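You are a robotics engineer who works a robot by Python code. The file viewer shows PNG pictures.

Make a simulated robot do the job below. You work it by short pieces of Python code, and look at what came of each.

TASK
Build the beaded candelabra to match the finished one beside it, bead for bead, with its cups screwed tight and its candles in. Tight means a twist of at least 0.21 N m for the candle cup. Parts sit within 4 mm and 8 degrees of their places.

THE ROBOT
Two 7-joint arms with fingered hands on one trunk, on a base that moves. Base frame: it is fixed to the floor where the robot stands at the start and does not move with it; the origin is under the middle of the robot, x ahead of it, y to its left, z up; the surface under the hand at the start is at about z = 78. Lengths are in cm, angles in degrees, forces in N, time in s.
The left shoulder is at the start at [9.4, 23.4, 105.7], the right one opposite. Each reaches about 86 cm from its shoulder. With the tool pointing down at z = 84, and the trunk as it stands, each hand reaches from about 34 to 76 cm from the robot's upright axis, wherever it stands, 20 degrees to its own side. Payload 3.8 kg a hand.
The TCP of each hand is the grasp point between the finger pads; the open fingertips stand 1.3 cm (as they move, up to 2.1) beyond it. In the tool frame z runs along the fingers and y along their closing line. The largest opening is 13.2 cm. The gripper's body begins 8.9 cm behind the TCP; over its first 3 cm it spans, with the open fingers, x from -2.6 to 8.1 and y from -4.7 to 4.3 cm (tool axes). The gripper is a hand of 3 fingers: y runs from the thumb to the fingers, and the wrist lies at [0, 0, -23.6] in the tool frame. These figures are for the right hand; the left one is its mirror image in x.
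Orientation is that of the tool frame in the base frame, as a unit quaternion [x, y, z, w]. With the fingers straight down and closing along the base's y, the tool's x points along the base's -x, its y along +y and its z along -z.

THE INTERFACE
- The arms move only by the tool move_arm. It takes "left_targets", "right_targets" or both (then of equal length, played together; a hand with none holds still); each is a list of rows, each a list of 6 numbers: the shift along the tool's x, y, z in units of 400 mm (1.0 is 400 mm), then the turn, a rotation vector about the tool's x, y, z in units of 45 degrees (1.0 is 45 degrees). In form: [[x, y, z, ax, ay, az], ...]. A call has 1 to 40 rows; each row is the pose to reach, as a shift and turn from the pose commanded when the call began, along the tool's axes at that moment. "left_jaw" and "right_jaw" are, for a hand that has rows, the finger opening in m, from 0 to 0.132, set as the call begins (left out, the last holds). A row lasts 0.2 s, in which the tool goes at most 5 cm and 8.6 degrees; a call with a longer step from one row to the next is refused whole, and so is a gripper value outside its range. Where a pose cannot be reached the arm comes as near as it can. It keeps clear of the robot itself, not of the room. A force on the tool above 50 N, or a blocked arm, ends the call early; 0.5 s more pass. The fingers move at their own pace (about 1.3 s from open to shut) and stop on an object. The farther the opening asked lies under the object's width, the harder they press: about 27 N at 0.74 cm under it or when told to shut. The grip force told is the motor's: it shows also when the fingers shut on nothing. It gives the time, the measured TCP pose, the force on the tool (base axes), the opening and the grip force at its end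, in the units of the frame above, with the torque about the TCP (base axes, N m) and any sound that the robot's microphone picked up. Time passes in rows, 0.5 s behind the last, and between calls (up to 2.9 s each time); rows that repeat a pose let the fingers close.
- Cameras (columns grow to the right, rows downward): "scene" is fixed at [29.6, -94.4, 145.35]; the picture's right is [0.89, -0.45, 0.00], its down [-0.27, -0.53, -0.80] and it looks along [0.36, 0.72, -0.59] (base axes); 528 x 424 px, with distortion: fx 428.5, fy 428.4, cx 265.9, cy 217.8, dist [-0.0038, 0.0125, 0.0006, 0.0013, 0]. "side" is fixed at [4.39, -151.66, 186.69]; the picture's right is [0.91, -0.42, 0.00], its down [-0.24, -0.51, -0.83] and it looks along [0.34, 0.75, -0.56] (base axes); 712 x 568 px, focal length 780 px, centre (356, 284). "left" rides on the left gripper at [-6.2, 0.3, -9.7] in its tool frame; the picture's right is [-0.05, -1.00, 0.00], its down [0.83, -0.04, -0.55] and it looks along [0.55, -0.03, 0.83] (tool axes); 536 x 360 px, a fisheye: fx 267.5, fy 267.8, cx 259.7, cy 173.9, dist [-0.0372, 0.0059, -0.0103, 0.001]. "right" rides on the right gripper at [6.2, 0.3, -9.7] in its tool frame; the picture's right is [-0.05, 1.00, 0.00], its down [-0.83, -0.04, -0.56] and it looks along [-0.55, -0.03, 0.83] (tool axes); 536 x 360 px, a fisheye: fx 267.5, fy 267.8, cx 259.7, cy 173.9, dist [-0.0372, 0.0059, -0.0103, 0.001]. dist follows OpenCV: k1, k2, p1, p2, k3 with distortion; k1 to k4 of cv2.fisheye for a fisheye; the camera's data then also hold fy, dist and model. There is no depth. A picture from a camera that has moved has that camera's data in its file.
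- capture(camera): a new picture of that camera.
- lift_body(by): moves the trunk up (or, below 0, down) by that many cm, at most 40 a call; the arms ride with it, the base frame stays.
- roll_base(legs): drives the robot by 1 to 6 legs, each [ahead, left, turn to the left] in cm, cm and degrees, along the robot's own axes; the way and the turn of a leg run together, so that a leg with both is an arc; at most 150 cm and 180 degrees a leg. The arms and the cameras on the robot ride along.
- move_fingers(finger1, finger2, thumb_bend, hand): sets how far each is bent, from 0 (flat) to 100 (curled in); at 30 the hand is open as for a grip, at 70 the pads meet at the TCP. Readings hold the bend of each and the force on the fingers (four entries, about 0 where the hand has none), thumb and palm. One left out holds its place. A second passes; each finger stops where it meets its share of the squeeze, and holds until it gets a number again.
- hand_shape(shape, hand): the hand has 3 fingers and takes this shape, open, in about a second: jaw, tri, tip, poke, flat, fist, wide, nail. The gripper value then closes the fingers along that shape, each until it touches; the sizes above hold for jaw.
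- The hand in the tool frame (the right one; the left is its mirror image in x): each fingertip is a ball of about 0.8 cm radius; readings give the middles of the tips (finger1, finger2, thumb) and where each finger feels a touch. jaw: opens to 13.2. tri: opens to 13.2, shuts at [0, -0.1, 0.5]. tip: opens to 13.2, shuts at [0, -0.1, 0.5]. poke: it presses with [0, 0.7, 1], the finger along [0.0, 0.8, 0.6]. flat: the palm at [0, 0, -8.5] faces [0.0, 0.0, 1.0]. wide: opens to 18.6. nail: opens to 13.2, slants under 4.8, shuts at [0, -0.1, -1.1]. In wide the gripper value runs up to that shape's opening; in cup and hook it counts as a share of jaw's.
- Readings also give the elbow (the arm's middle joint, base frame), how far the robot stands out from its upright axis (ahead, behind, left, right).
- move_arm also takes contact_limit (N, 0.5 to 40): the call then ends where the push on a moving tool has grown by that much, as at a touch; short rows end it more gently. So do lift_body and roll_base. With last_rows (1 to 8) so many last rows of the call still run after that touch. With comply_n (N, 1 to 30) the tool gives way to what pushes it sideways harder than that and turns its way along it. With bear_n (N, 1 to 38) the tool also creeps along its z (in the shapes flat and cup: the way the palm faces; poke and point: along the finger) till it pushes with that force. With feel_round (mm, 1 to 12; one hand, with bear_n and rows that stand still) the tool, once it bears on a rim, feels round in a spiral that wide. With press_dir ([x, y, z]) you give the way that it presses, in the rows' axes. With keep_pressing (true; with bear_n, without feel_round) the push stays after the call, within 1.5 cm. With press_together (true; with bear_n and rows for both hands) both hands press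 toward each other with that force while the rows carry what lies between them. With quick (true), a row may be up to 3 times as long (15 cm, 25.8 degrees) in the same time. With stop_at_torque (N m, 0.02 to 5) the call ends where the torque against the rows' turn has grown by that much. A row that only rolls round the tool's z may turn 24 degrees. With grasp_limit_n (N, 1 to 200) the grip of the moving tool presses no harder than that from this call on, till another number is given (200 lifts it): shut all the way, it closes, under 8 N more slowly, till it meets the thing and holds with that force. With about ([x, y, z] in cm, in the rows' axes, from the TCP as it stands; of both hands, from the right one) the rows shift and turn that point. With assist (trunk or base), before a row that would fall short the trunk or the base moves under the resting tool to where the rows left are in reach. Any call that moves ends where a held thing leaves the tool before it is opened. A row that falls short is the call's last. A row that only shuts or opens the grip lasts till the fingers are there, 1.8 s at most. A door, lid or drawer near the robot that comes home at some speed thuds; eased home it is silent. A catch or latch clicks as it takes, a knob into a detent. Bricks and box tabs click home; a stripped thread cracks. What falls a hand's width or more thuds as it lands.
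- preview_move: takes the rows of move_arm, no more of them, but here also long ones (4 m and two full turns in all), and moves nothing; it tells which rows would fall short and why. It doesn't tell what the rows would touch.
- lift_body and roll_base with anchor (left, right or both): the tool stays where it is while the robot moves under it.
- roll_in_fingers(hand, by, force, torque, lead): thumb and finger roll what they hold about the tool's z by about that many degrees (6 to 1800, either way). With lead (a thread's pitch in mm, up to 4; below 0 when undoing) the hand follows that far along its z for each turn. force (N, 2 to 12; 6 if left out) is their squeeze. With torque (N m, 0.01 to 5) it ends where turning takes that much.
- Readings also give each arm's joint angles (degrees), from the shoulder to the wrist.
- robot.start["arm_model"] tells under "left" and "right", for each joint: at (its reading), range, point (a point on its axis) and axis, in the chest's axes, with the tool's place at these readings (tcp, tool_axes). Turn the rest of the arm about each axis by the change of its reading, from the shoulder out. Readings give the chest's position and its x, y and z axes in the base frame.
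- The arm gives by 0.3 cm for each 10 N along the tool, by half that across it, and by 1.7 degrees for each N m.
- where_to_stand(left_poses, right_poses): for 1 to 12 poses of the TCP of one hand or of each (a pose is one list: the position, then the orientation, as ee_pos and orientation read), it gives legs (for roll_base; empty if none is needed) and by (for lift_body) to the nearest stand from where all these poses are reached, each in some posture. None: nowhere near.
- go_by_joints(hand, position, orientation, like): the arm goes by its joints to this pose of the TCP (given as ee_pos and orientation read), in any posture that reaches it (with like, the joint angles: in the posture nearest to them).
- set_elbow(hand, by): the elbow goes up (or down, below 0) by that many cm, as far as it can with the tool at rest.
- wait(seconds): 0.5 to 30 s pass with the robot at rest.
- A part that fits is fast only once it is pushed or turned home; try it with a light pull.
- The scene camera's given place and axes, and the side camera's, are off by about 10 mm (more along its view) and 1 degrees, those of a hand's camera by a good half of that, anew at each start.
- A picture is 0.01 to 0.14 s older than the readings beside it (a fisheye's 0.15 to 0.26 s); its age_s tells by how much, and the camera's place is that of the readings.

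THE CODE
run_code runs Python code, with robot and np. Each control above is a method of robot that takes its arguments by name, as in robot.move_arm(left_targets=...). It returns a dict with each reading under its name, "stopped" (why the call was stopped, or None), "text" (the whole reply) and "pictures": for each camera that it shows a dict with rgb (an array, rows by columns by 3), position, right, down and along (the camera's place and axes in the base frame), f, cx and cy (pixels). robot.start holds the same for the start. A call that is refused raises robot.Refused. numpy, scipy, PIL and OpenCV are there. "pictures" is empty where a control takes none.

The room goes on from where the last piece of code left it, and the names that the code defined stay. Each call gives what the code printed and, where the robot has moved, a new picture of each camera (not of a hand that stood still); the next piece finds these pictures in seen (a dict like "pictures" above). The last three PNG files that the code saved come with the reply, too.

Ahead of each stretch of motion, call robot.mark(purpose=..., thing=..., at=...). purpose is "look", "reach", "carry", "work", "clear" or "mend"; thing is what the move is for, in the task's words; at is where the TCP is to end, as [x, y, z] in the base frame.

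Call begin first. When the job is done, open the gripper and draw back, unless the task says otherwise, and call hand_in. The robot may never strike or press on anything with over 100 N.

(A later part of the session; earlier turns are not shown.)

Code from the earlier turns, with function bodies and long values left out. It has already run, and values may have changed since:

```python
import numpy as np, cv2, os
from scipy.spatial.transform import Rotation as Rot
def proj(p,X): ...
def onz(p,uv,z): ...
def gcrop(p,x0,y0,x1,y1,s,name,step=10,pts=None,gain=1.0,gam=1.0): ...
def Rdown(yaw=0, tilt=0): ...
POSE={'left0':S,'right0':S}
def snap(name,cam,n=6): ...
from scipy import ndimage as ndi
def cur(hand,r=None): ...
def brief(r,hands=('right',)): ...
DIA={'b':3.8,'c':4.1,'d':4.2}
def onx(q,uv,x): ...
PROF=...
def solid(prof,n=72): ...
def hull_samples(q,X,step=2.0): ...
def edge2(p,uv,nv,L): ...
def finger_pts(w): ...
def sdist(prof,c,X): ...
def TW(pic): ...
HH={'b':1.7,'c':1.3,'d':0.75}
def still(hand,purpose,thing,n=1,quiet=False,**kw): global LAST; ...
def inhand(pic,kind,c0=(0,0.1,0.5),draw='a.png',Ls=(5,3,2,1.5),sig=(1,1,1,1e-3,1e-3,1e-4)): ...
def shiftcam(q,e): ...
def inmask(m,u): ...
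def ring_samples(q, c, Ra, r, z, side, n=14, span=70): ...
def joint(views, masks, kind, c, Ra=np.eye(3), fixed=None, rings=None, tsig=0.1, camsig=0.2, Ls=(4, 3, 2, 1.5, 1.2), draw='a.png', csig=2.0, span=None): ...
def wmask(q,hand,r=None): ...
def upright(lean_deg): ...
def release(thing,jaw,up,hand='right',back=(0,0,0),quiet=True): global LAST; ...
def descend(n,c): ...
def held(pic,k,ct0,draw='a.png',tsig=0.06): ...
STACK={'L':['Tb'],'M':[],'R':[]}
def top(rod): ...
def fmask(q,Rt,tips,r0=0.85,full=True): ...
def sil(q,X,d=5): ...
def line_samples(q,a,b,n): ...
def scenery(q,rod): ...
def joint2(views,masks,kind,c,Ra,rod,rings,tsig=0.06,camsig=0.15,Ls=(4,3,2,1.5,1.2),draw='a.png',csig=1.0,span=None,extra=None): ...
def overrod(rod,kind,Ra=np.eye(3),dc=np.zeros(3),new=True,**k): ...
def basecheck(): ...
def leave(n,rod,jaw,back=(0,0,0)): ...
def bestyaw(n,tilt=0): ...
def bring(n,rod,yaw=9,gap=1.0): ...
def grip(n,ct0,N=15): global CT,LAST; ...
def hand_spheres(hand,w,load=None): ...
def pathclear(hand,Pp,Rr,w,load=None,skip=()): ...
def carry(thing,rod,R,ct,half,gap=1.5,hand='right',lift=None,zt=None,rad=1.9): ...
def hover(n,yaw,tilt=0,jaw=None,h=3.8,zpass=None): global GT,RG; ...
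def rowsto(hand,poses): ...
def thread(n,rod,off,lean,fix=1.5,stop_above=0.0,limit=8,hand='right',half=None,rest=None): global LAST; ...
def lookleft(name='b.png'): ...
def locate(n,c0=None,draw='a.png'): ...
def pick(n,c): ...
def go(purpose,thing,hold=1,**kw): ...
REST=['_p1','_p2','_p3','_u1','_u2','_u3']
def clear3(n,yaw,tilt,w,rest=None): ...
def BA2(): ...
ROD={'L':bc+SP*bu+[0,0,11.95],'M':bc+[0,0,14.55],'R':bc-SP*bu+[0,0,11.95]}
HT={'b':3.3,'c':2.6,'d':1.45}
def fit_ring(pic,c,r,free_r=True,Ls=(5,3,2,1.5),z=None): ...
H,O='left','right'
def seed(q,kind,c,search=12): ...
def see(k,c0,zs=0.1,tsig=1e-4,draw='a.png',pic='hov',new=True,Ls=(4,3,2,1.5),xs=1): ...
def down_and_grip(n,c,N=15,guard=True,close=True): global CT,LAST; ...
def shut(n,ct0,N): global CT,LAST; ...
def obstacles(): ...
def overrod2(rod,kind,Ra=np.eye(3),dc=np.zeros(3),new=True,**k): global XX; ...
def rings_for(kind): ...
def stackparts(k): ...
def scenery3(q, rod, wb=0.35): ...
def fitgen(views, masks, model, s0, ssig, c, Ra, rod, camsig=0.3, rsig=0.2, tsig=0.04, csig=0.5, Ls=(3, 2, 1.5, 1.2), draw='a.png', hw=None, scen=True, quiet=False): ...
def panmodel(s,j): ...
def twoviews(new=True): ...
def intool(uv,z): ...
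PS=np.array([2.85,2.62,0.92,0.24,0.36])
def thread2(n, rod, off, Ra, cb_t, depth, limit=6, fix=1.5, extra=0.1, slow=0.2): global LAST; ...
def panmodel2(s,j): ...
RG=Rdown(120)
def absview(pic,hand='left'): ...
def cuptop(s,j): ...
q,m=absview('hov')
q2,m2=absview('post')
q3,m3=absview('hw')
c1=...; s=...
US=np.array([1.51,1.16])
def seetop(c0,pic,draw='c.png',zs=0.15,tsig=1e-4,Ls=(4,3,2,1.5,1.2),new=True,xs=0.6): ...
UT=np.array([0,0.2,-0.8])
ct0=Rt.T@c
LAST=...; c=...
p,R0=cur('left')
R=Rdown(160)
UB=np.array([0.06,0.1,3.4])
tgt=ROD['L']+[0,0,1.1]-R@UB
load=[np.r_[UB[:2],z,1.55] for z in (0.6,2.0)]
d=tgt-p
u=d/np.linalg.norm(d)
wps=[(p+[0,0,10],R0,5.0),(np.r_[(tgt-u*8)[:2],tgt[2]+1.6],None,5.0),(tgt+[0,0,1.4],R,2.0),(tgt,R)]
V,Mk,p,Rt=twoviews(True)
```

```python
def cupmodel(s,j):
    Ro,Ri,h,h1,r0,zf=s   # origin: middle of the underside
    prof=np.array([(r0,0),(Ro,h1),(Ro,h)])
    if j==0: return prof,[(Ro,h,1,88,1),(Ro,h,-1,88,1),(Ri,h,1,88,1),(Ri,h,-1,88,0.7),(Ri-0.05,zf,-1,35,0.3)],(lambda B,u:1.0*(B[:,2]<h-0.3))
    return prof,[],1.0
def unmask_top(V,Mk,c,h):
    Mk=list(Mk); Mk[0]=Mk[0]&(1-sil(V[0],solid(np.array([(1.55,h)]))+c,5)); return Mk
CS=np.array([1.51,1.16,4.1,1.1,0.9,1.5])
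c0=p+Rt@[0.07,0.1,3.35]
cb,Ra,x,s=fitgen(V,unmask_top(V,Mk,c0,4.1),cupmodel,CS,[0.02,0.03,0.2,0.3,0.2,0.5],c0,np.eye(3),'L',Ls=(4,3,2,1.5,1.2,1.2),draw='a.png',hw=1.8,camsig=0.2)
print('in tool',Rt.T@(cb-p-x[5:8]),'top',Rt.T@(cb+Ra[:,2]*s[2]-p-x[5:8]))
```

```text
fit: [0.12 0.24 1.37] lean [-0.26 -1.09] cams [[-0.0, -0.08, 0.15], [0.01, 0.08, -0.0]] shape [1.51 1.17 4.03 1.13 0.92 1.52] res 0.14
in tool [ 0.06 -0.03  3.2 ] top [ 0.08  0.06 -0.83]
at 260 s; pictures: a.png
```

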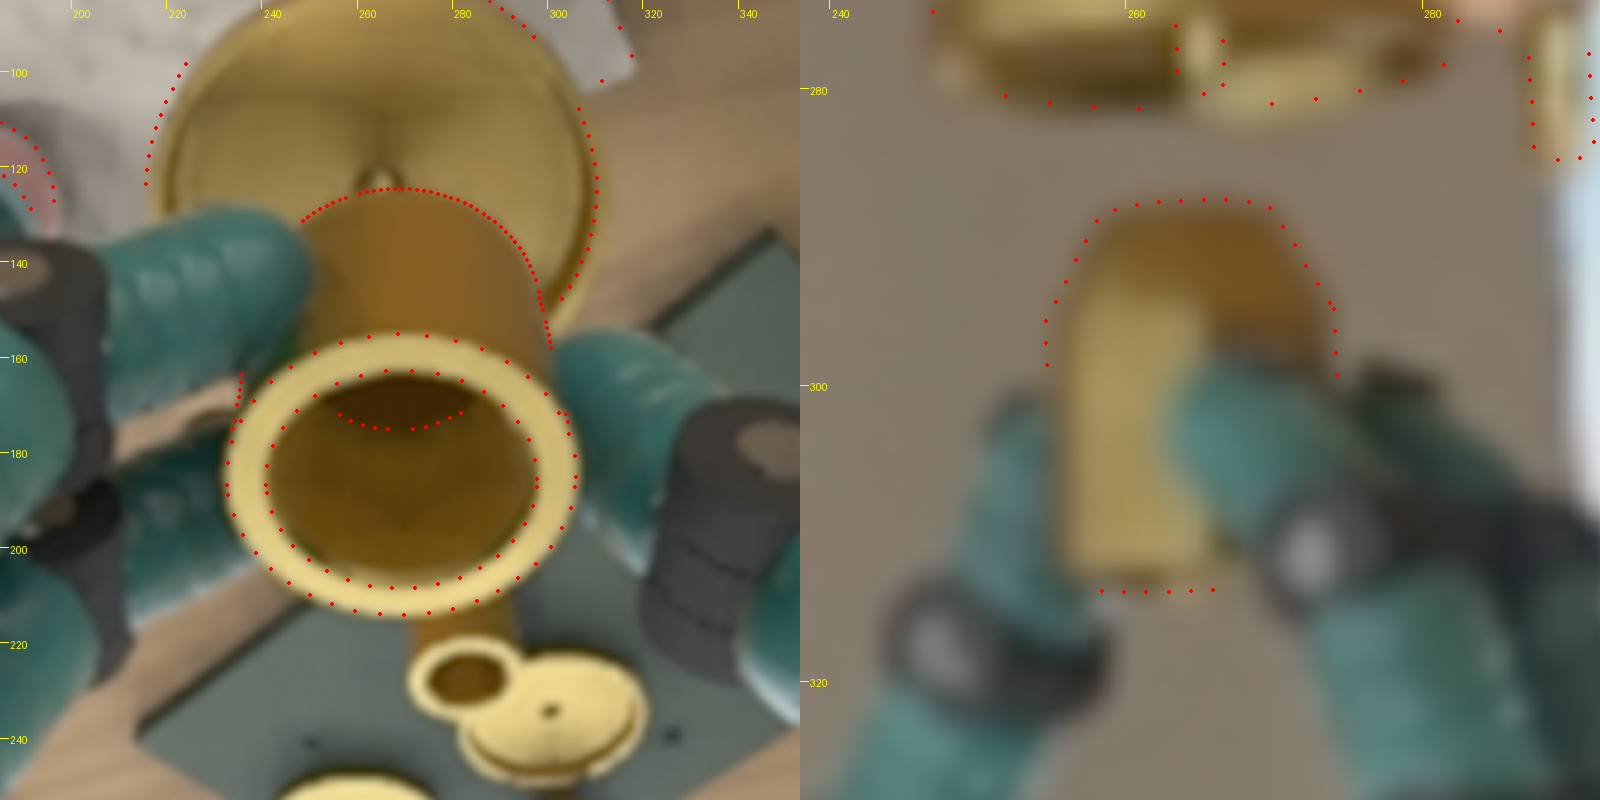

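```python
CS=s.copy(); HH['u']=2.02; HT['u']=4.03; PROF['u']=np.array([(0.92,-2.02),(1.51,-0.89),(1.51,2.02)])
UB=np.array([0.06,-0.03,3.2])
thread2('_u1','L',cb-ROD['L'],Ra,UB,0.9,limit=3,fix=0.8,slow=0.15)
V,Mk,p,Rt=twoviews(True); c0=p+Rt@UB
cb,Ra,x,s=fitgen(V,unmask_top(V,Mk,c0,4.03),cupmodel,CS,[1e-4]*6,c0,np.eye(3),'L',Ls=(4,3,2,1.5,1.2),draw='a.png',hw=1.8,camsig=0.2)
print('in tool',Rt.T@(cb-p-x[5:8]),'top',Rt.T@(cb+Ra[:,2]*s[2]-p-x[5:8]))
```

```text
t 263.1 stopped: stopped in row 11 (left hand): the force on the tool changed by as much as was asked; the commanded pose now lies on the row's line, as far along as the tool got
left [50.69, 1.36, 95.89] yaw 159.5 z [-0.007, -0.019, -1.0] F [2.3, 3.1, 1.3] T [-0.01, 0.02, 0.0] w 2.19 g 25.0 q [113.0, 69.1, -65.0, 128.6, -73.0, 92.5, 156.4]
["left joints allow a turn about the tool's z of: [330.0, -20.0]", "stopped in row 11 (left hand): the force on the tool changed by as much as was asked; the commanded pose now lies on the row's line, as far along as the tool got"]
  still to go 0.69 xy err [-0.   -0.01] [[-1.23, 1.77, 0.56], [1.2, 1.7, 0.57], [-0.02, -1.97, 0.26]] [11.7, 12.8, 0.0, 0.1, 25.5, 0.0]
  fit: [-0.02 -0.08 -0.42] lean [-0.23  0.17] cams [[-0.04, -0.21, -0.01], [0.04, 0.01, -0.0]] shape [1.51 1.17 4.03 1.13 0.92 1.52] res 0.15
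in tool [ 0.07 -0.08  3.14] top [ 0.05 -0.   -0.89]
at 263 s; pictures: scene, left, side, a.png
```

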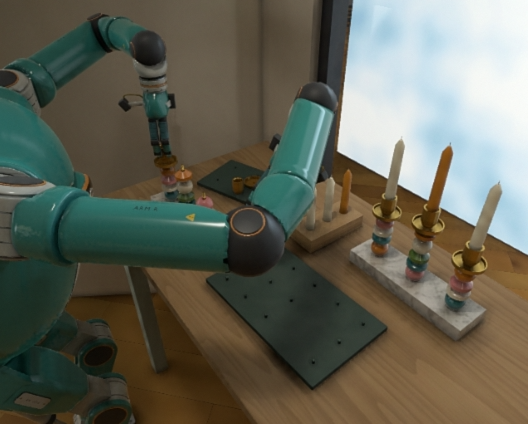

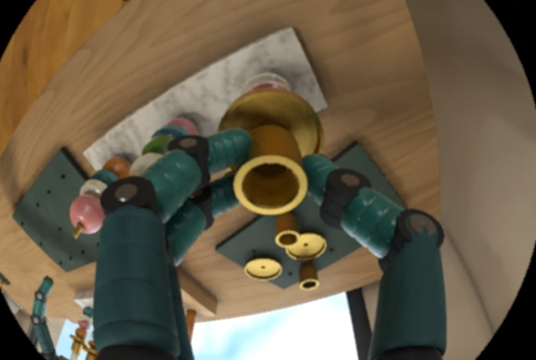

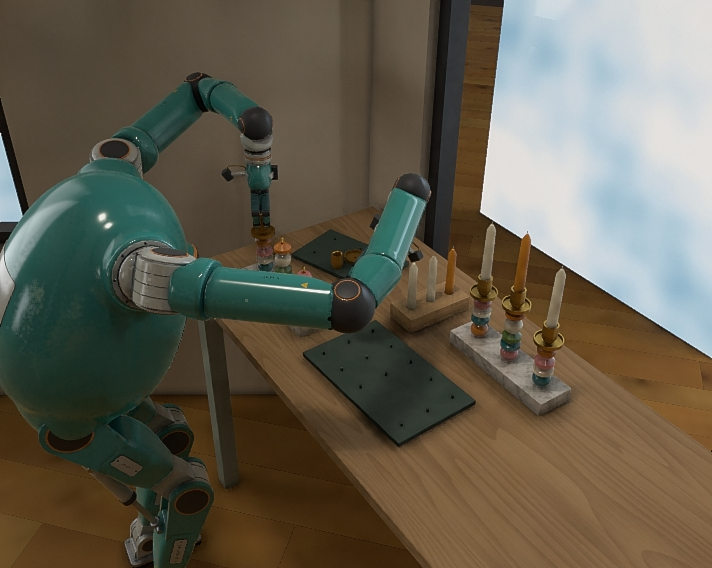

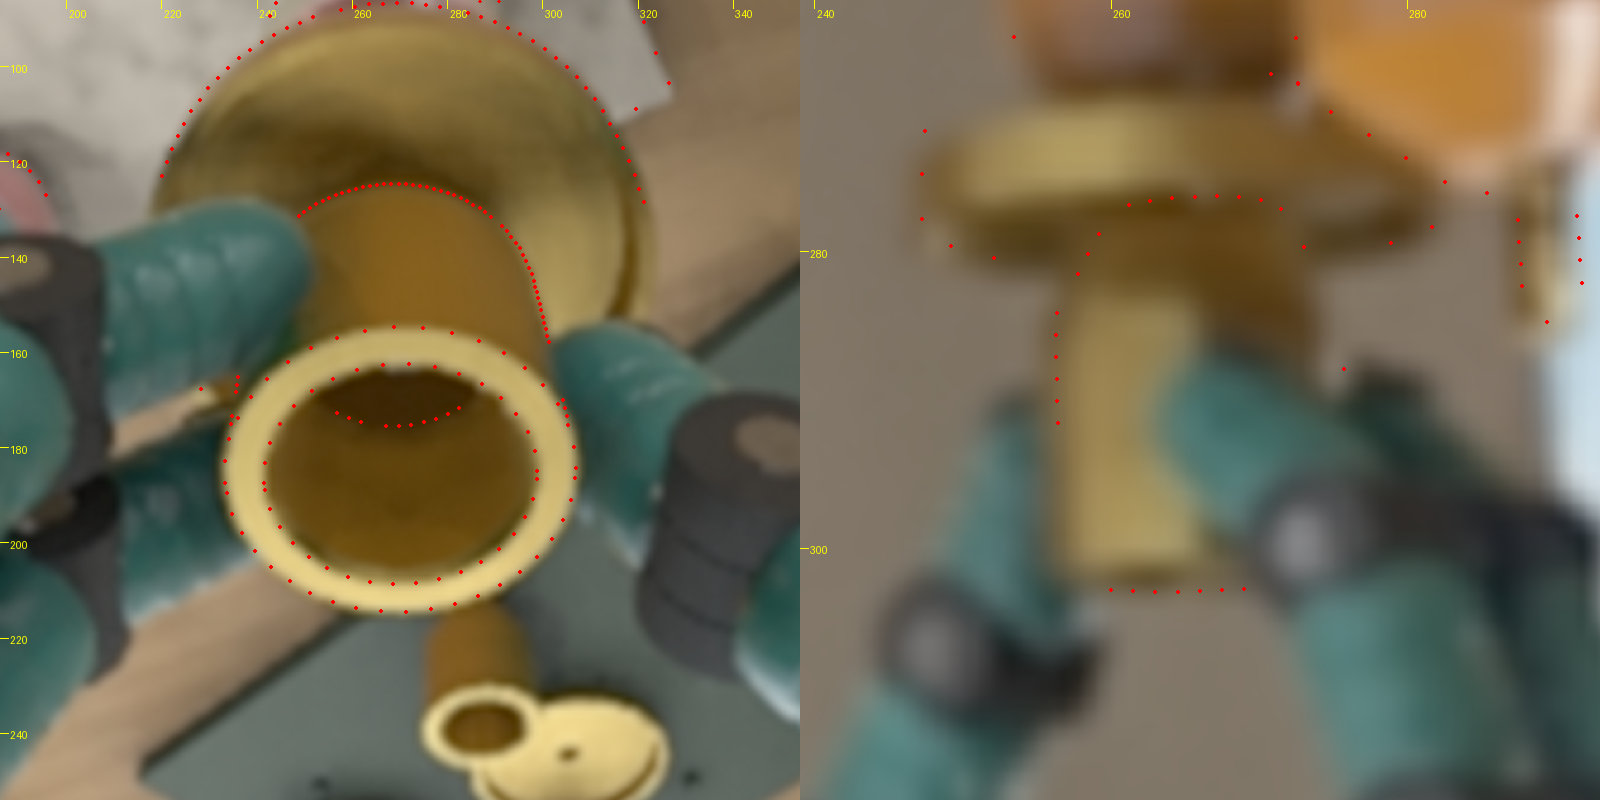

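```python
def spinrows(deg,step,ct,shift=(0,0,0),ramp=True,pure=False,tail=()):
    p,R=cur(H); c=p+R@ct; a=[]; t=0
    st=([step*0.35,step*0.7] if ramp else []); n=int(np.ceil((abs(deg)-sum(st)-step*0.5-sum(tail))/step)); st=st+[step]*max(n,0)+[step*0.5]
    st=np.array(st); st=np.r_[st*(abs(deg)-sum(tail))/st.sum(),tail]; ang=np.cumsum(st)*np.sign(deg); poses=[]
    for i,t in enumerate(ang):
        R2=R@Rot.from_rotvec([0,0,np.radians(t)]).as_matrix() if pure else Rot.from_rotvec([0,0,-np.radians(t)]).as_matrix()@R
        poses.append((c+np.array(shift)*min(1,(i+1)/2)-R2@ct,R2))
    return poses
def unwrap_rows(rows):
    out=[]; prev=np.zeros(3)
    for r in rows:
        v=np.array(r[3:])*45; n=np.linalg.norm(v)
        cands=[v] if n<1e-6 else [v,v-v/n*360,v+v/n*360]
        v=min(cands,key=lambda w:np.linalg.norm(w-prev)); prev=v; out.append(list(r[:3])+list(map(float,v/45)))
    return out
poses=spinrows(320,18,np.array([0.06,-0.05,2.6]),shift=(0.04,0.05,0))
rows=unwrap_rows(rowsto('left',poses)); print(np.round(rows,3)[[0,5,10,-2,-1]],len(rows))
pv=robot.preview_move(left_targets=rows); print(pv['text'])
```

```text
[[ 0.   -0.   -0.    0.   -0.    0.13]
 [ 0.   -0.   -0.    0.   -0.04  1.94]
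 [ 0.   -0.   -0.    0.   -0.08  3.85]
 [ 0.   -0.   -0.    0.   -0.14  6.92]
 [ 0.   -0.   -0.    0.   -0.14  7.11]] 20
every row is in reach
left fingertips at the last pose, as now bent (base frame): [[50.1, -0.7, 95.3], [52.4, 0.1, 95.3], [50.0, 3.1, 95.4]]
at 263 s; pictures: scene, side
```

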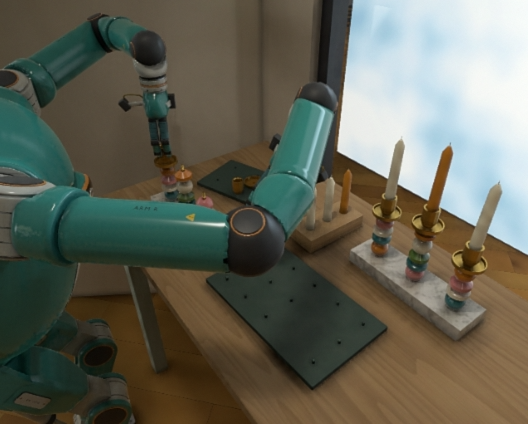

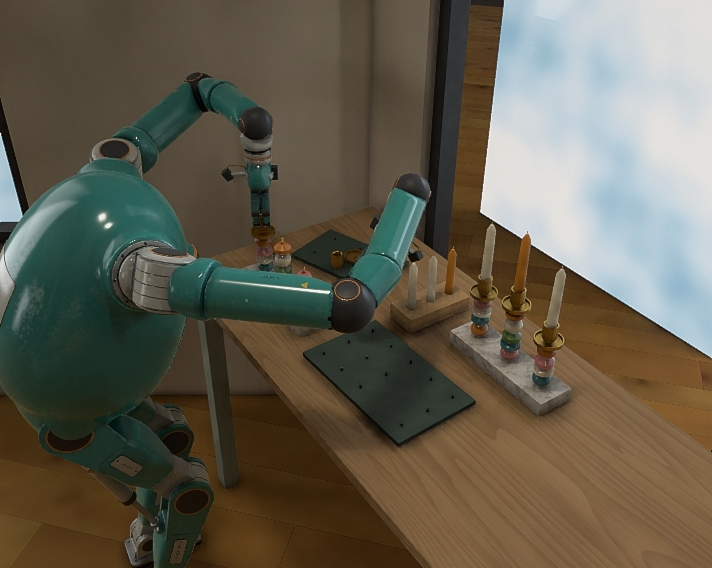

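```python
def cupfit(ct,rod,draw='a.png',new=True):
    V,Mk,p,Rt=twoviews(new); c0=p+Rt@ct
    cb,Ra,x,s=fitgen(V,unmask_top(V,Mk,c0,4.03),cupmodel,CS,[1e-4]*6,c0,np.eye(3),rod,Ls=(4,3,2,1.5,1.2),draw=draw,hw=1.8,camsig=0.2)
    b=Rt.T@(cb-p-x[5:8]); t=Rt.T@(cb+Ra[:,2]*s[2]-p-x[5:8]); print('  in tool',b,'top',t)
    return cb-ROD[rod],Ra,b,t
robot.mark(purpose='work',thing='candle cup',at=[round(float(v),2) for v in poses[-1][0]])
kw=dict(bear_n=4,stop_at_torque=0.15,grasp_limit_n=14,left_jaw=0.0)
try:
    LAST=robot.move_arm(left_targets=rows,**kw)
except robot.Refused as e:
    print('refused',e)
    poses=spinrows(320,18,np.array([0.06,-0.05,2.6]),shift=(0.04,0.05,0),pure=True); rows=unwrap_rows(rowsto('left',poses))
    for r in rows: r[3]=r[4]=0.0
    LAST=robot.move_arm(left_targets=rows,**kw)
brief(LAST,['left']); print(LAST['left_fingertips'],LAST['left_finger forces'])
off,Ra,UB,UT_=cupfit(np.array([0.07,-0.08,3.14]),'L')
```

```text
t 267.6 stopped: None
left [50.71, 1.33, 95.75] yaw -160.5 z [0.002, -0.022, -1.0] F [-1.9, 1.1, 3.4] T [0.08, 0.04, 0.06] w 2.17 g 14.1 q [91.7, 56.0, -37.0, 128.2, -80.1, 113.7, -158.3]
["left joints allow a turn about the tool's z of: [10.0, -330.0]"]
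[[-1.23, 1.77, 0.56], [1.2, 1.7, 0.57], [-0.04, -2.0, 0.37]] [7.2, 7.6, 0.0, 0.0, 14.4, 0.0]
  fit: [ 0.09 -0.02 -0.49] lean [0.15 0.02] cams [[0.13, -0.22, 0.09], [0.05, 0.01, 0.01]] shape [1.51 1.17 4.03 1.13 0.92 1.52] res 0.17
  in tool [ 0.04 -0.16  3.18] top [ 0.03 -0.07 -0.85]
at 268 s; pictures: scene, left, side, a.png
```

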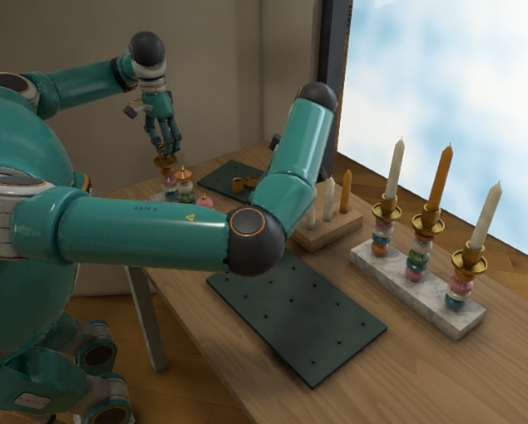

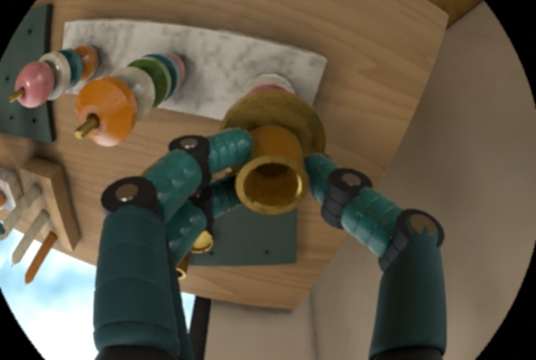

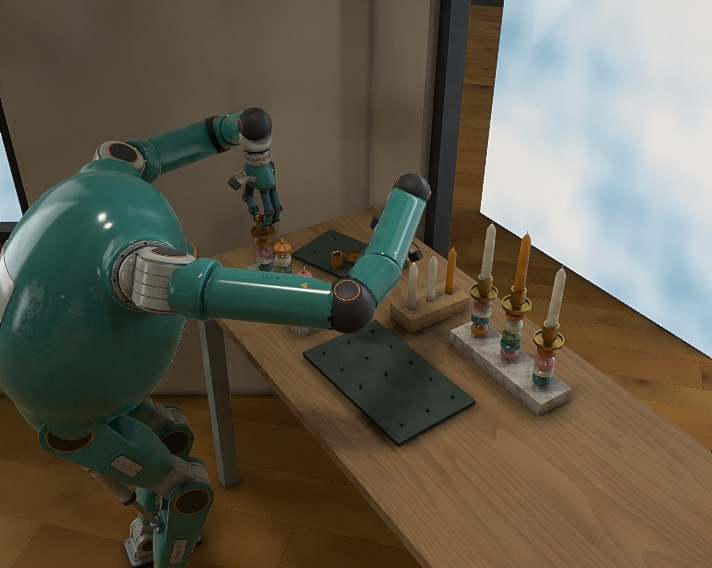

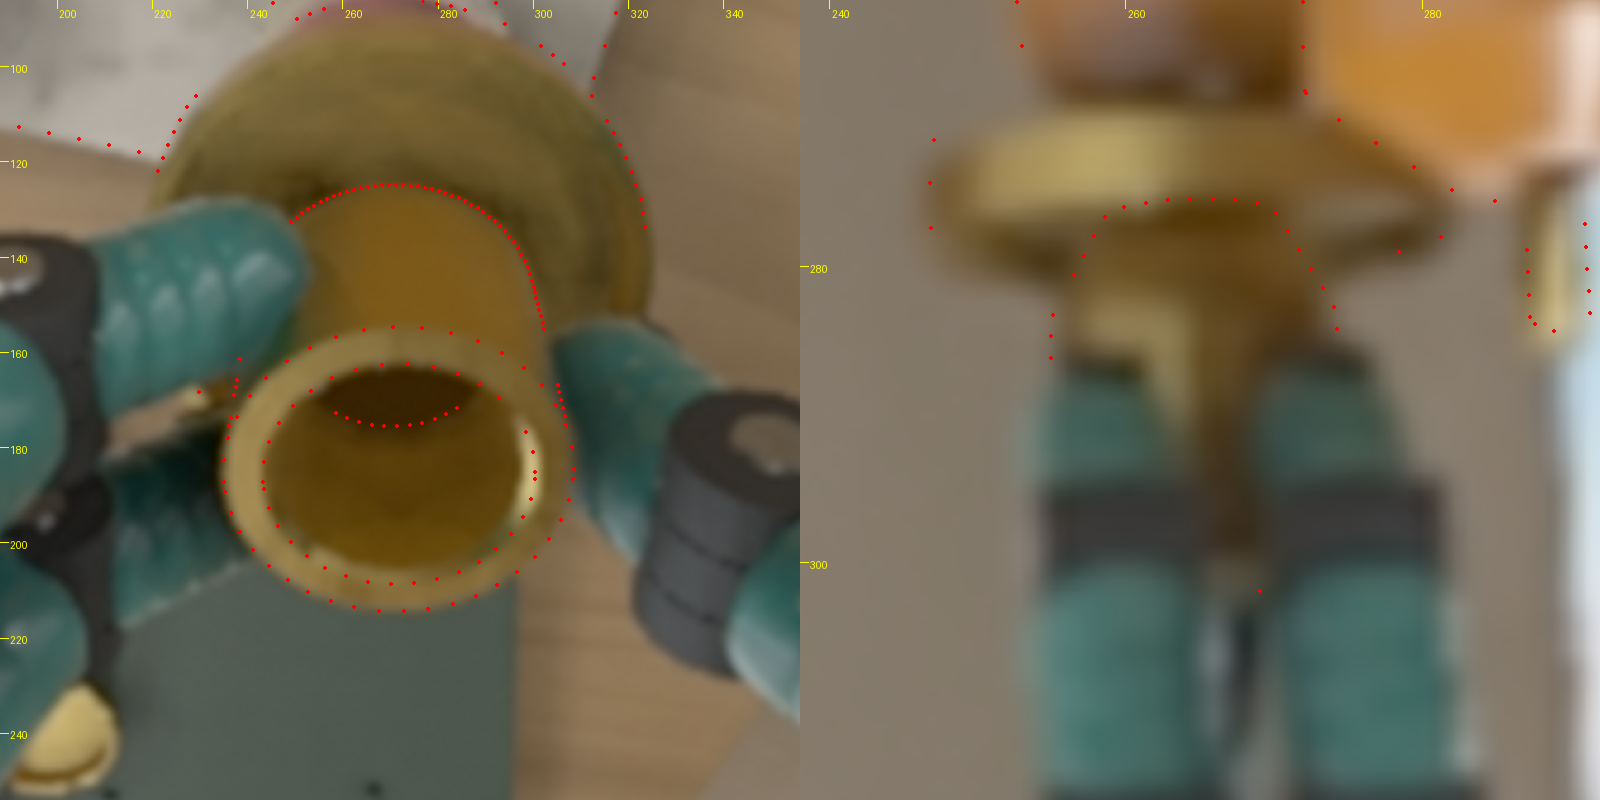

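```python
GC=np.array([0.05,0.03])   # where the cup's axis sits in a fresh grip
def yawof(R): return np.degrees(np.arctan2(-R[0,1],R[1,1]))
def windback(ct,deg,jaw=0.04,step=23,ztop=-0.85):
    # ct: the cup's top in the tool frame now
    global LAST
    p,R=cur(H); c=p+R@ct; y0=yawof(R); Rt0=R@Rdown(y0).T
    st=np.array([0.5]+[1]*int(np.ceil(deg/step-1))+[0.5]); ang=np.cumsum(st)/st.sum()*deg; poses=[]
    for i,t in enumerate(ang):
        f=min(1,(i+1)/8); R2=Rot.from_rotvec(Rot.from_matrix(Rt0).as_rotvec()*(1-f)).as_matrix()@Rdown(y0+t)
        poses.append((c-R2@(ct*(1-f)+f*np.r_[GC,ztop]),R2))
    rows=[[0]*6]+unwrap_rows(rowsto(H,poses))
    robot.mark(purpose='work',thing='candle cup',at=[round(float(v),2) for v in poses[-1][0]])
    LAST=robot.move_arm(**{H+'_targets':rows,H+'_jaw':jaw}); brief(LAST,[H])
def topin(ct0,draw='c.png'):
    snap('pre',H); q,Rt=TW('pre'); m=np.zeros(q['rgb'].shape[:2],np.uint8)
    c,Ra,x,s=fitgen([q],[m],cuptop,CS[:2],[1e-4,1e-4],Rt@ct0,np.eye(3),None,camsig=1e-4,tsig=1e-4,csig=0.4,Ls=(4,3,2,1.5,1.2),draw=draw,scen=False,hw=2.0,quiet=True)
    print('  cup top in tool',Rt.T@c); return Rt.T@c
def stroke(ct,deg,N=9,step=22,tq=0.12,bear=2):
    global LAST
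    p,R=cur(H); sh=R@np.r_[ct[:2]-GC,0]; c=p+R@np.r_[ct[:2],0]
    st=np.array([0.5]+[1]*int(np.ceil(deg/step-1))+[0.5]); ang=np.cumsum(st)/st.sum()*deg
    poses=[(p+sh,R)]*2+[(c-R2@np.r_[GC,0],R2) for t in ang for R2 in [R@Rot.from_rotvec([0,0,np.radians(t)]).as_matrix()]]
    rows=unwrap_rows(rowsto(H,poses))
    robot.mark(purpose='work',thing='candle cup',at=[round(float(v),2) for v in poses[-1][0]])
    LAST=robot.move_arm(**{H+'_targets':rows,H+'_jaw':0.0},grasp_limit_n=N,stop_at_torque=tq,bear_n=bear); brief(LAST,[H]); print('  ',LAST[H+'_fingertips'],LAST[H+'_finger forces'])
print(LAST['left_elbow'])
windback(UT_,320)
ct=topin(np.r_[GC,-0.85])
off,Ra,UB,UT_=cupfit(ct+[0,0,4.03],'L')
```

```text
[48.93, 28.54, 106.5]
t 273.1 stopped: None
left [50.64, 1.4, 95.58] yaw 160.0 z [0.006, 0.001, -1.0] F [-0.8, -0.1, 0.2] T [-0.01, 0.0, -0.01] w 3.93 g 0.1 q [123.5, 70.7, -77.4, 129.2, -71.4, 86.3, 155.7]
["left joints allow a turn about the tool's z of: [330.0, -20.0]"]
  cup top in tool [ 0.07  0.02 -0.93]
  fit: [ 0.02 -0.02 -0.54] lean [-0.36 -0.12] cams [[0.02, -0.17, 0.13], [0.07, 0.02, 0.01]] shape [1.51 1.17 4.03 1.13 0.92 1.52] res 0.16
  in tool [0.09 0.01 3.1 ] top [ 0.08  0.01 -0.93]
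at 273 s; pictures: scene, left, side, c.png, a.png
```

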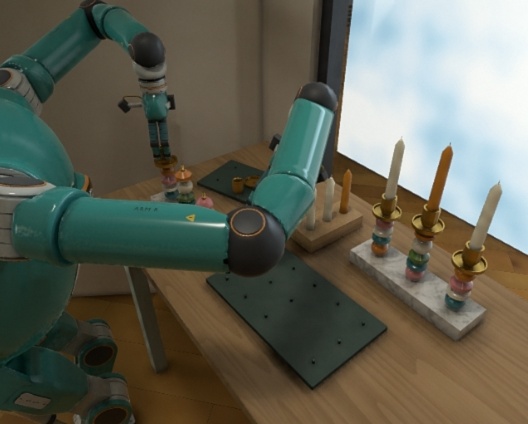

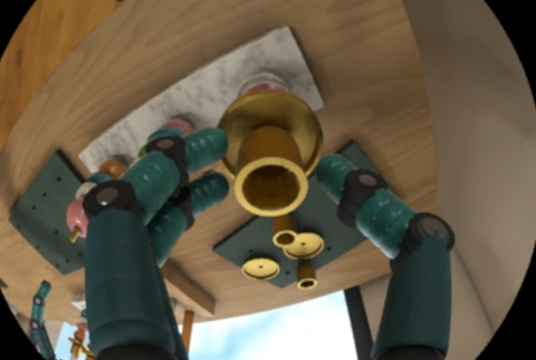

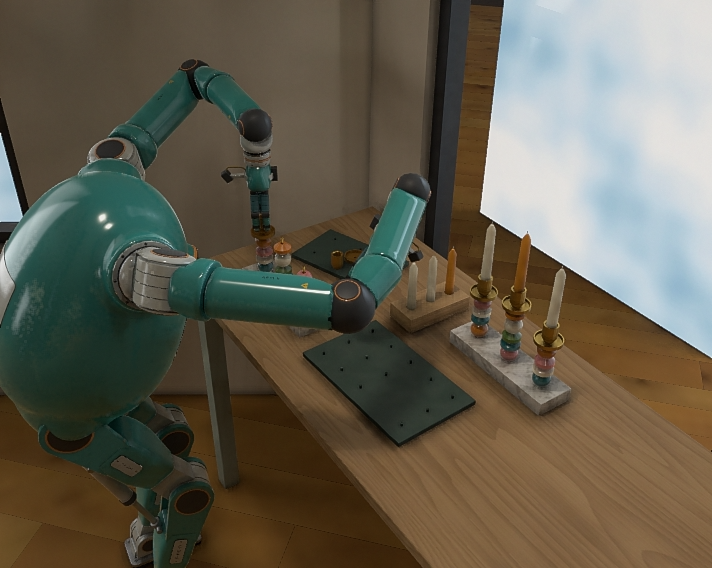

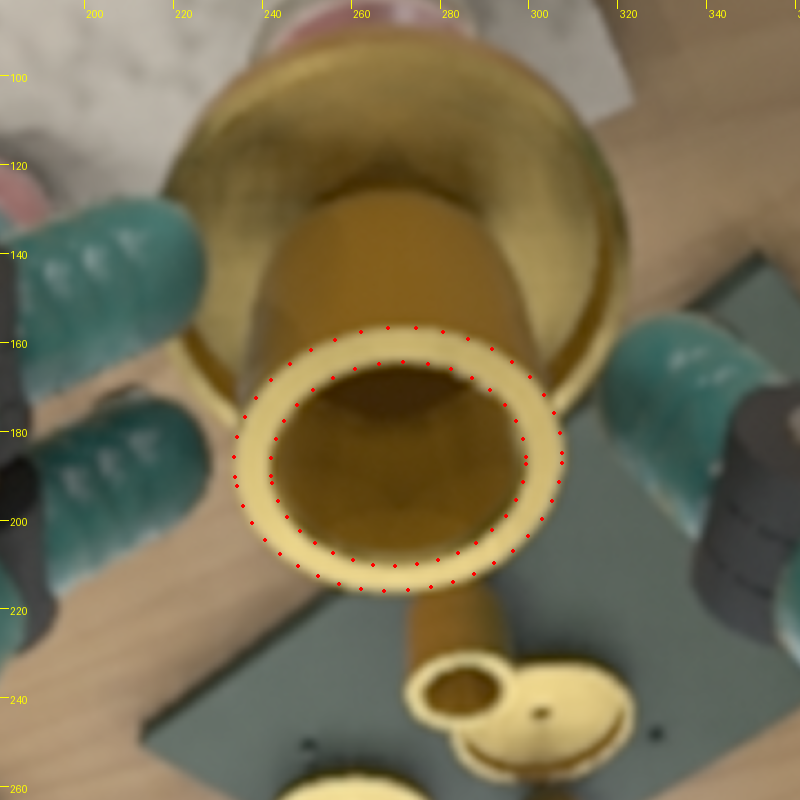

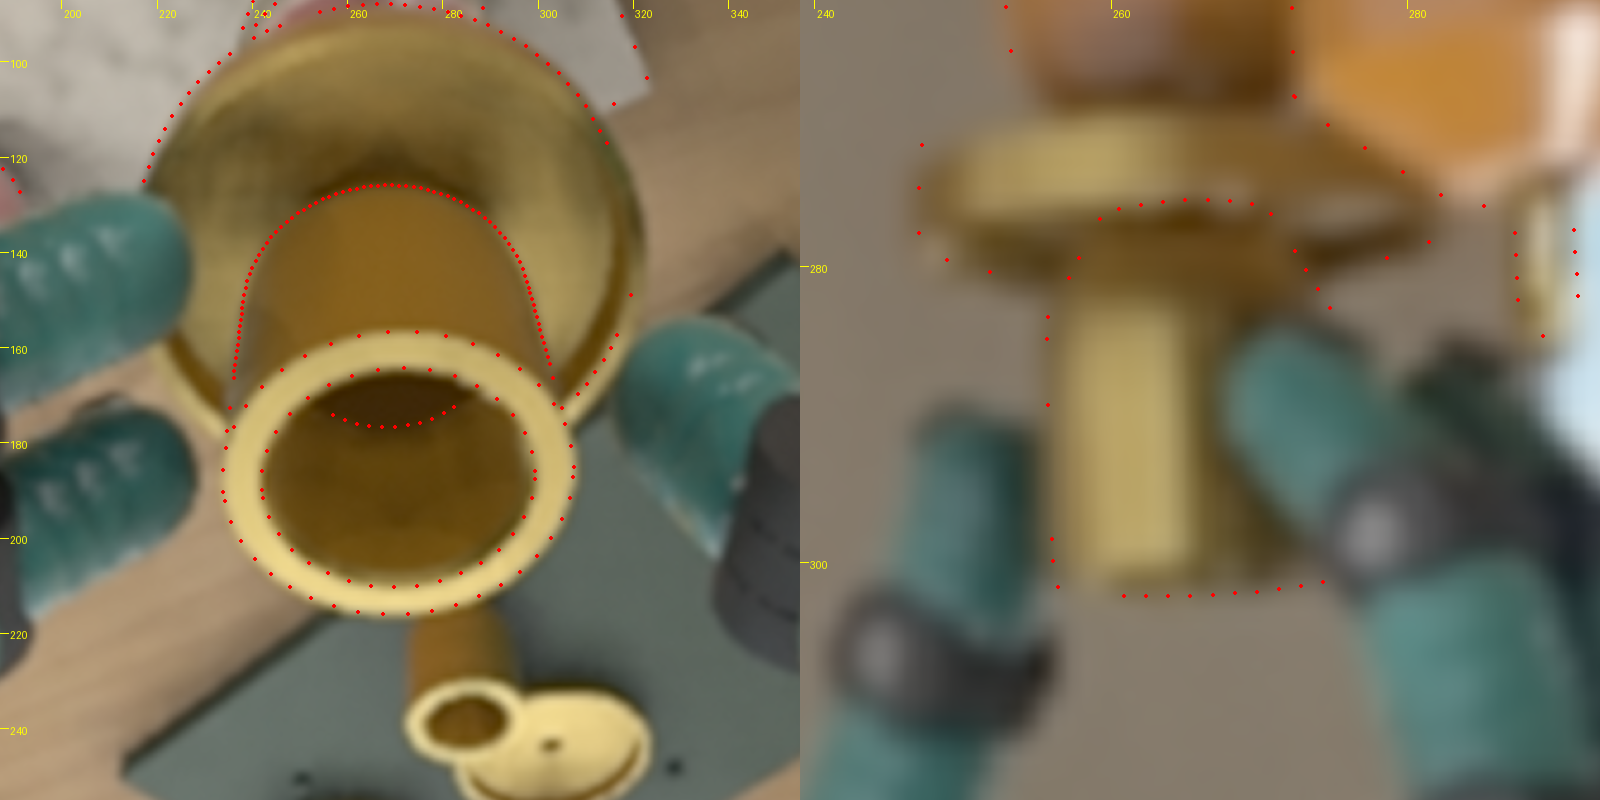

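```python
stroke(np.r_[GC,-0.93],325)
off,Ra,UB,UT_=cupfit(np.r_[GC,3.1],'L')
```

```text
t 279.0 stopped: None
left [50.75, 1.49, 95.6] yaw -165.3 z [0.004, 0.001, -1.0] F [0.8, -1.5, 1.1] T [-0.02, 0.02, 0.0] w 2.18 g 9.1 q [96.8, 59.7, -44.0, 128.6, -78.5, 108.8, -163.4]
["left joints allow a turn about the tool's z of: [10.0, -340.0]"]
   [[-1.25, 1.79, 0.51], [1.25, 1.82, 0.48], [0.0, -1.93, 0.38]] [5.0, 5.2, 0.0, 0.0, 8.1, 0.0]
  fit: [ 0.1   0.03 -0.56] lean [ 0.03 -0.45] cams [[0.02, -0.36, -0.01], [0.05, 0.01, 0.01]] shape [1.51 1.17 4.03 1.13 0.92 1.52] res 0.19
  in tool [ 0.1  -0.1   2.99] top [ 0.1  -0.07 -1.04]
at 279 s; pictures: scene, left, side, a.png
```

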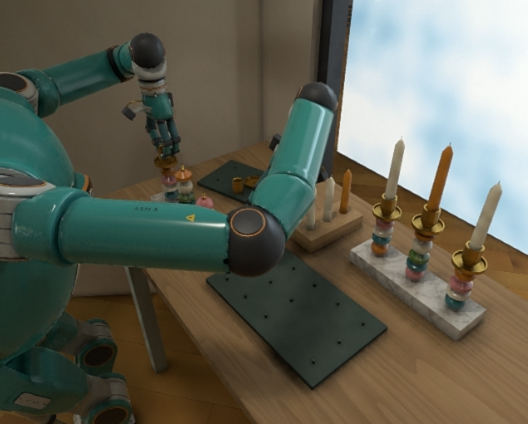

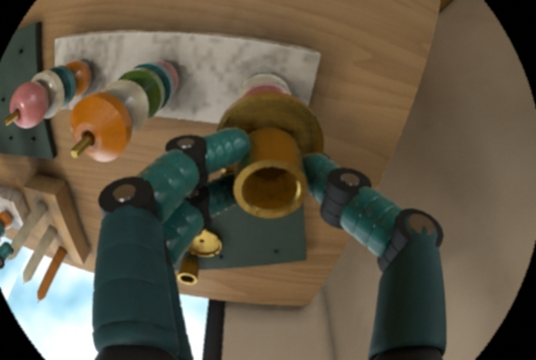

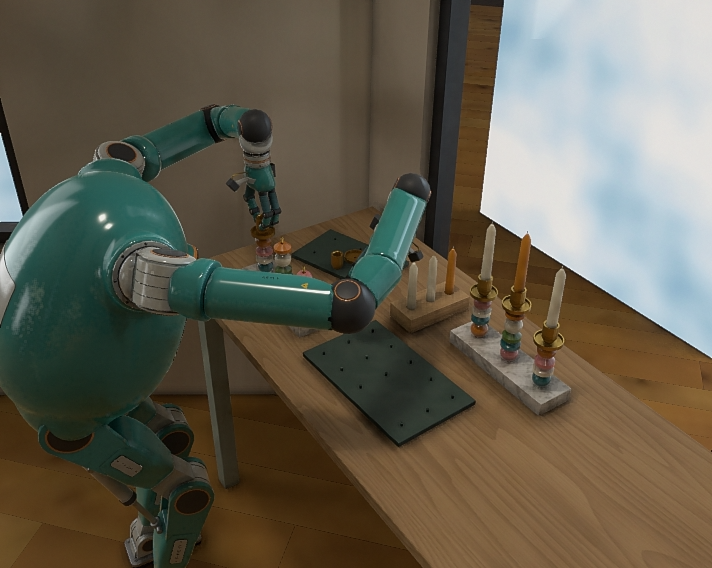

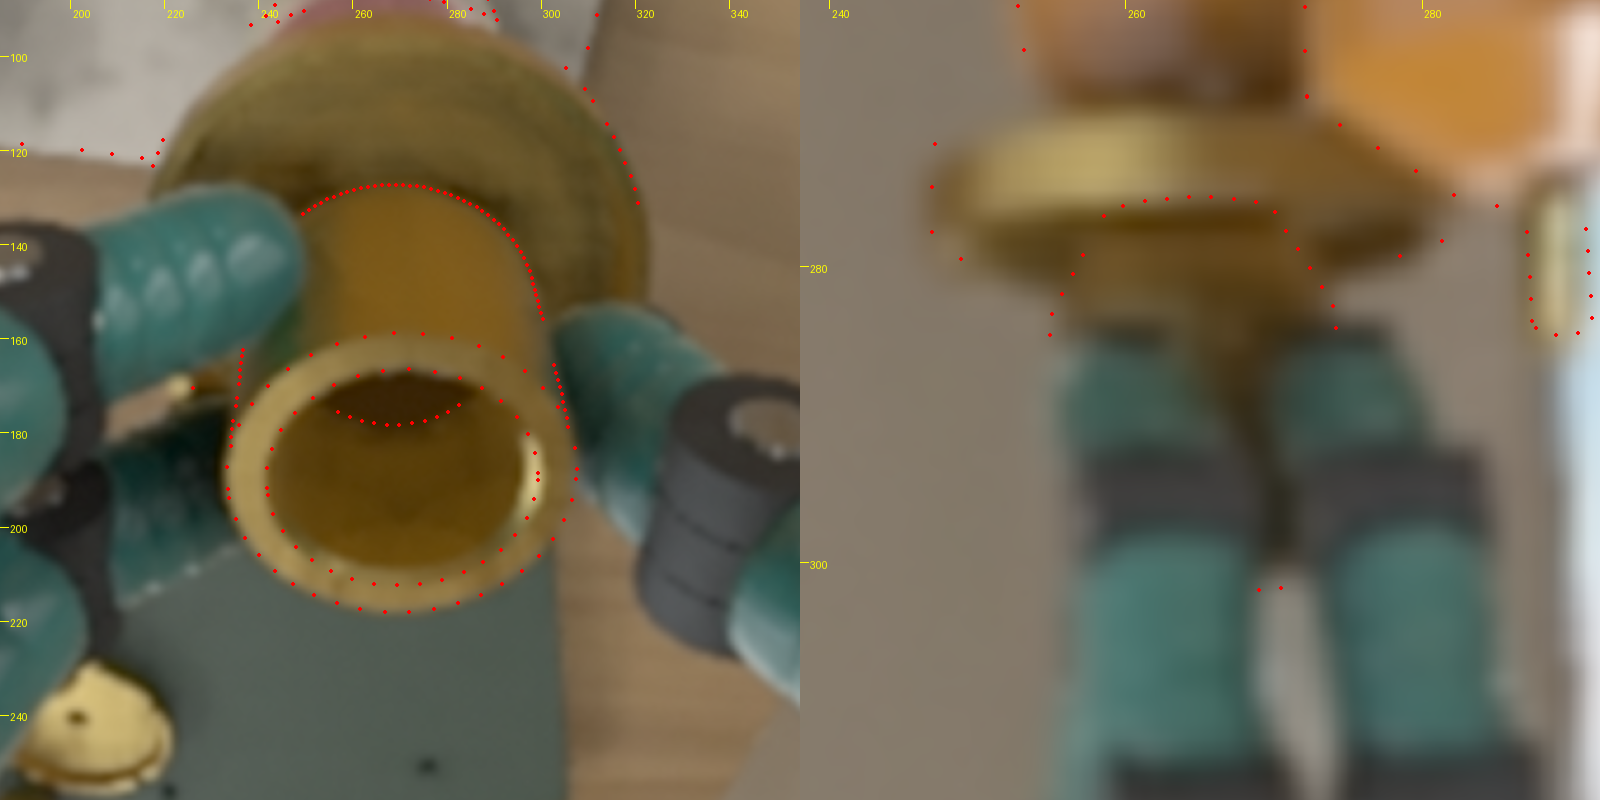

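```python
windback(UT_,325)
ct=topin(np.r_[GC,-0.85],draw=None)
off,Ra,UB,UT_=cupfit(ct+[0,0,4.03],'L',draw=None)
def panfit(rod,draw='a.png'):
    V,Mk,p,Rt=twoviews(False); cupX=solid(PROF['u'])+np.r_[ROD[rod][:2],ROD[rod][2]-0.6+2.02]
    Mk=[m|sil(v,cupX,5) for v,m in zip(V,Mk)]; sv=list(STACK[rod]); STACK[rod]=[n for n in sv if n[1] in 'bcd']
    def pm(s,j):
        Ro,Ri,h,zf,rh=s; prof=np.array([(Ro,0),(Ro,h)])
        if j==0: return prof,[(Ri,zf,-1,95,1),(Ri,h,-1,85,1),(Ro,h,-1,95,0.6),(Ro,0,1,55,0.8)],None
        return prof,[(Ro,0,1,70,1),(Ro,h,1,70,1)],1.0
    try: cb,Ra,x,s=fitgen(V,Mk,pm,PS,[1e-4]*5,ROD[rod]-[0,0,1.2],np.eye(3),rod,Ls=(3,2,1.5,1.2),draw=draw,hw=1.4,camsig=0.2)
    finally: STACK[rod]=sv
    return cb-ROD[rod]
panfit('L')
```

```text
t 283.7 stopped: None
left [50.73, 1.44, 95.75] yaw 159.9 z [0.0, 0.002, -1.0] F [0.3, 0.3, -0.4] T [-0.01, -0.01, 0.02] w 3.92 g 0.0 q [124.4, 71.1, -78.9, 129.1, -71.0, 85.5, 155.0]
["left joints allow a turn about the tool's z of: [330.0, -20.0]"]
  cup top in tool [ 0.12  0.16 -1.04]
  fit: [-0.01 -0.06 -0.54] lean [-0.2  -0.16] cams [[-0.06, -0.07, -0.1], [0.05, -0.06, -0.22]] shape [1.51 1.17 4.03 1.13 0.92 1.52] res 0.19
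  in tool [0.13 0.18 3.04] top [ 0.12  0.19 -0.99]
  fit: [ 0.03 -0.06 -1.53] lean [2.67 3.87] cams [[-0.06, -0.02, -0.19], [0.04, -0.08, -0.22]] shape [2.85 2.62 0.92 0.24 0.36] res 0.19
at 284 s; pictures: scene, left, side, a.png
```

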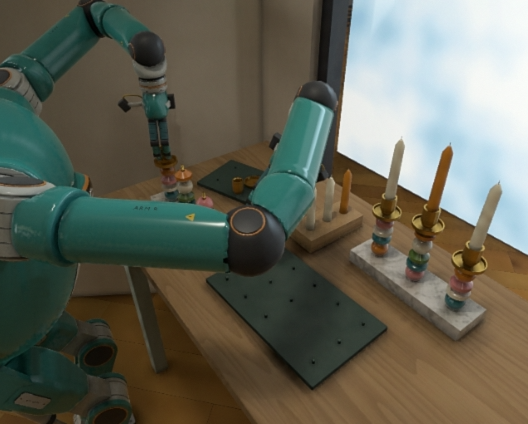

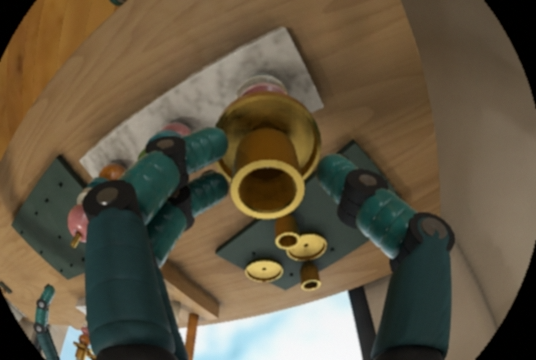

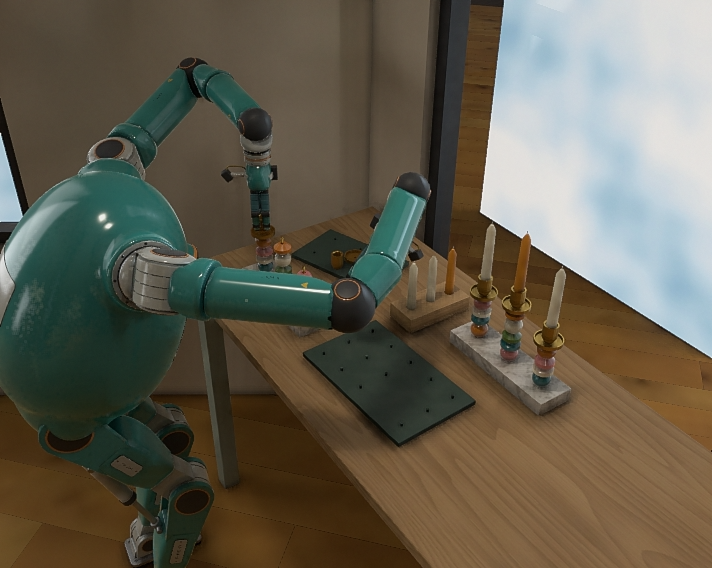

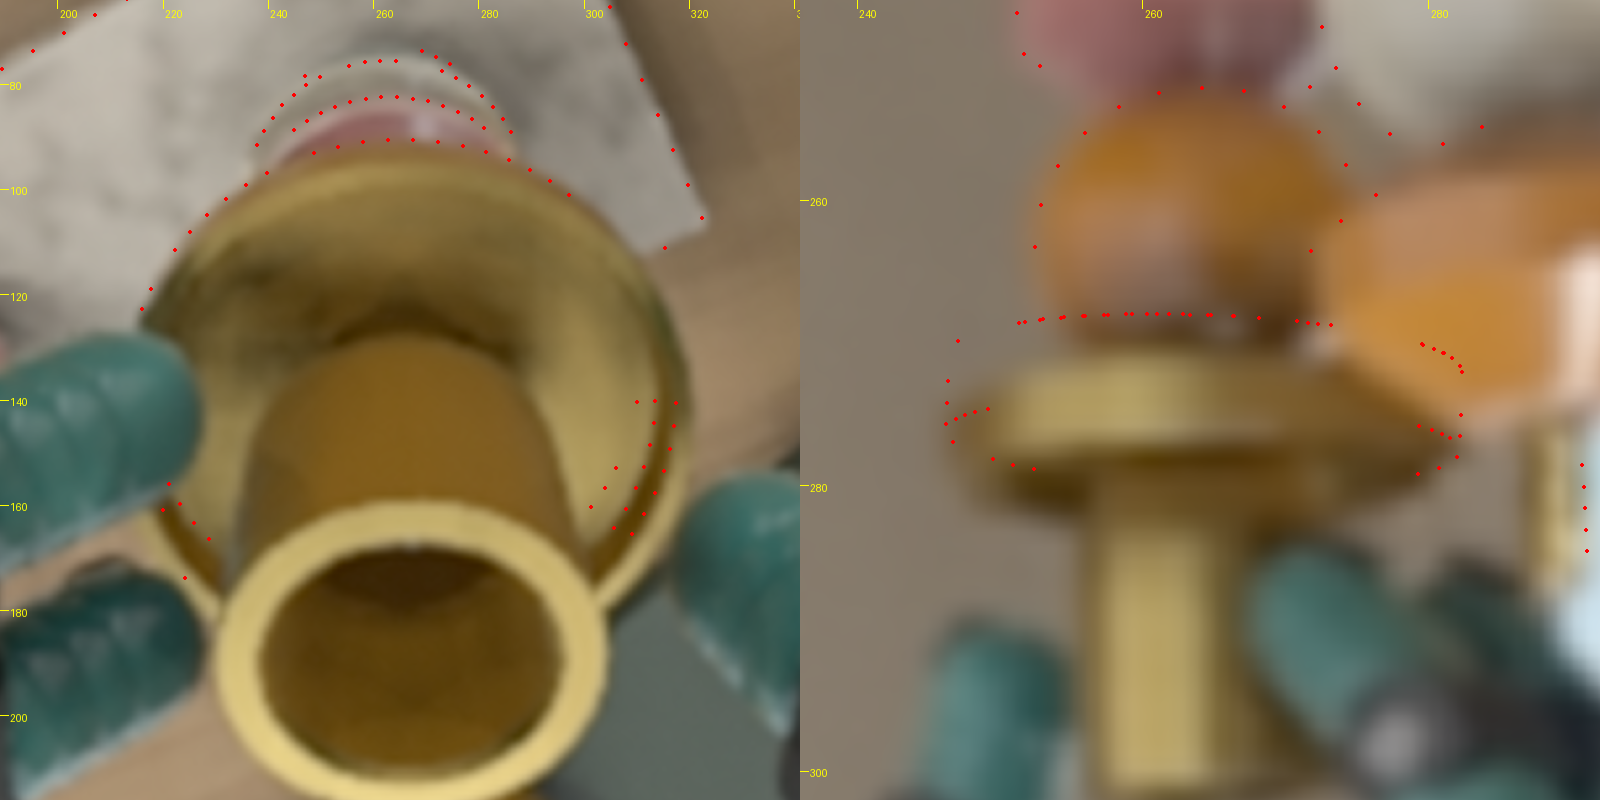

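```python
V,Mk,p,Rt=twoviews(False); qo=V[1]
gcrop(qo,235,245,305,315,14,'a.png',gam=0.7,step=5)
def vprof(q,u0,u1,v0,v1):
    a=q['f32'][v0:v1,u0:u1].mean(1); g=np.linalg.norm(ndi.gaussian_filter1d(ndi.zoom(a,(10,1),order=3,grid_mode=True,mode='nearest'),4,axis=0,order=1),axis=1)*10
    i=[k for k in range(1,len(g)-1) if g[k]>g[k-1] and g[k]>=g[k+1] and g[k]>4]
    return [(round(v0-0.5+(k+0.5)/10,1),round(float(g[k]))) for k in i]
print(vprof(qo,258,263,245,312))
for z in (-1.3,-1.06,-0.38,3.2,3.5):
    r=2.85 if z<0 else 1.51; v=qo['position']-ROD['L']; v[2]=0; v/=np.linalg.norm(v)
    print(z,proj(qo,ROD['L']+[0,0,z]+r*v).round(1),proj(qo,ROD['L']+[0,0,z]-r*v).round(1))
print(LAST['right_ee_pos'],LAST['chest position'])
```

```text
[(245.7, 11), (249.9, 7), (253.8, 12), (259.4, 12), (263.8, 12), (268.2, 21), (270.9, 51), (274.8, 5), (276.9, 71), (279.2, 14), (283.4, 26), (300.9, 56), (303.1, 28)]
-1.3 [[264.8 266.6]] [[265.  274.8]]
-1.06 [[264.8 268.1]] [[265.1 276.2]]
-0.38 [[264.9 272.5]] [[265.2 280. ]]
3.2 [[265.7 296.8]] [[265.8 299.3]]
3.5 [[265.8 298.7]] [[265.8 301.1]]
[65.12, -27.52, 94.89] [16.78, -11.83, 109.44]
at 284 s; pictures: a.png
```

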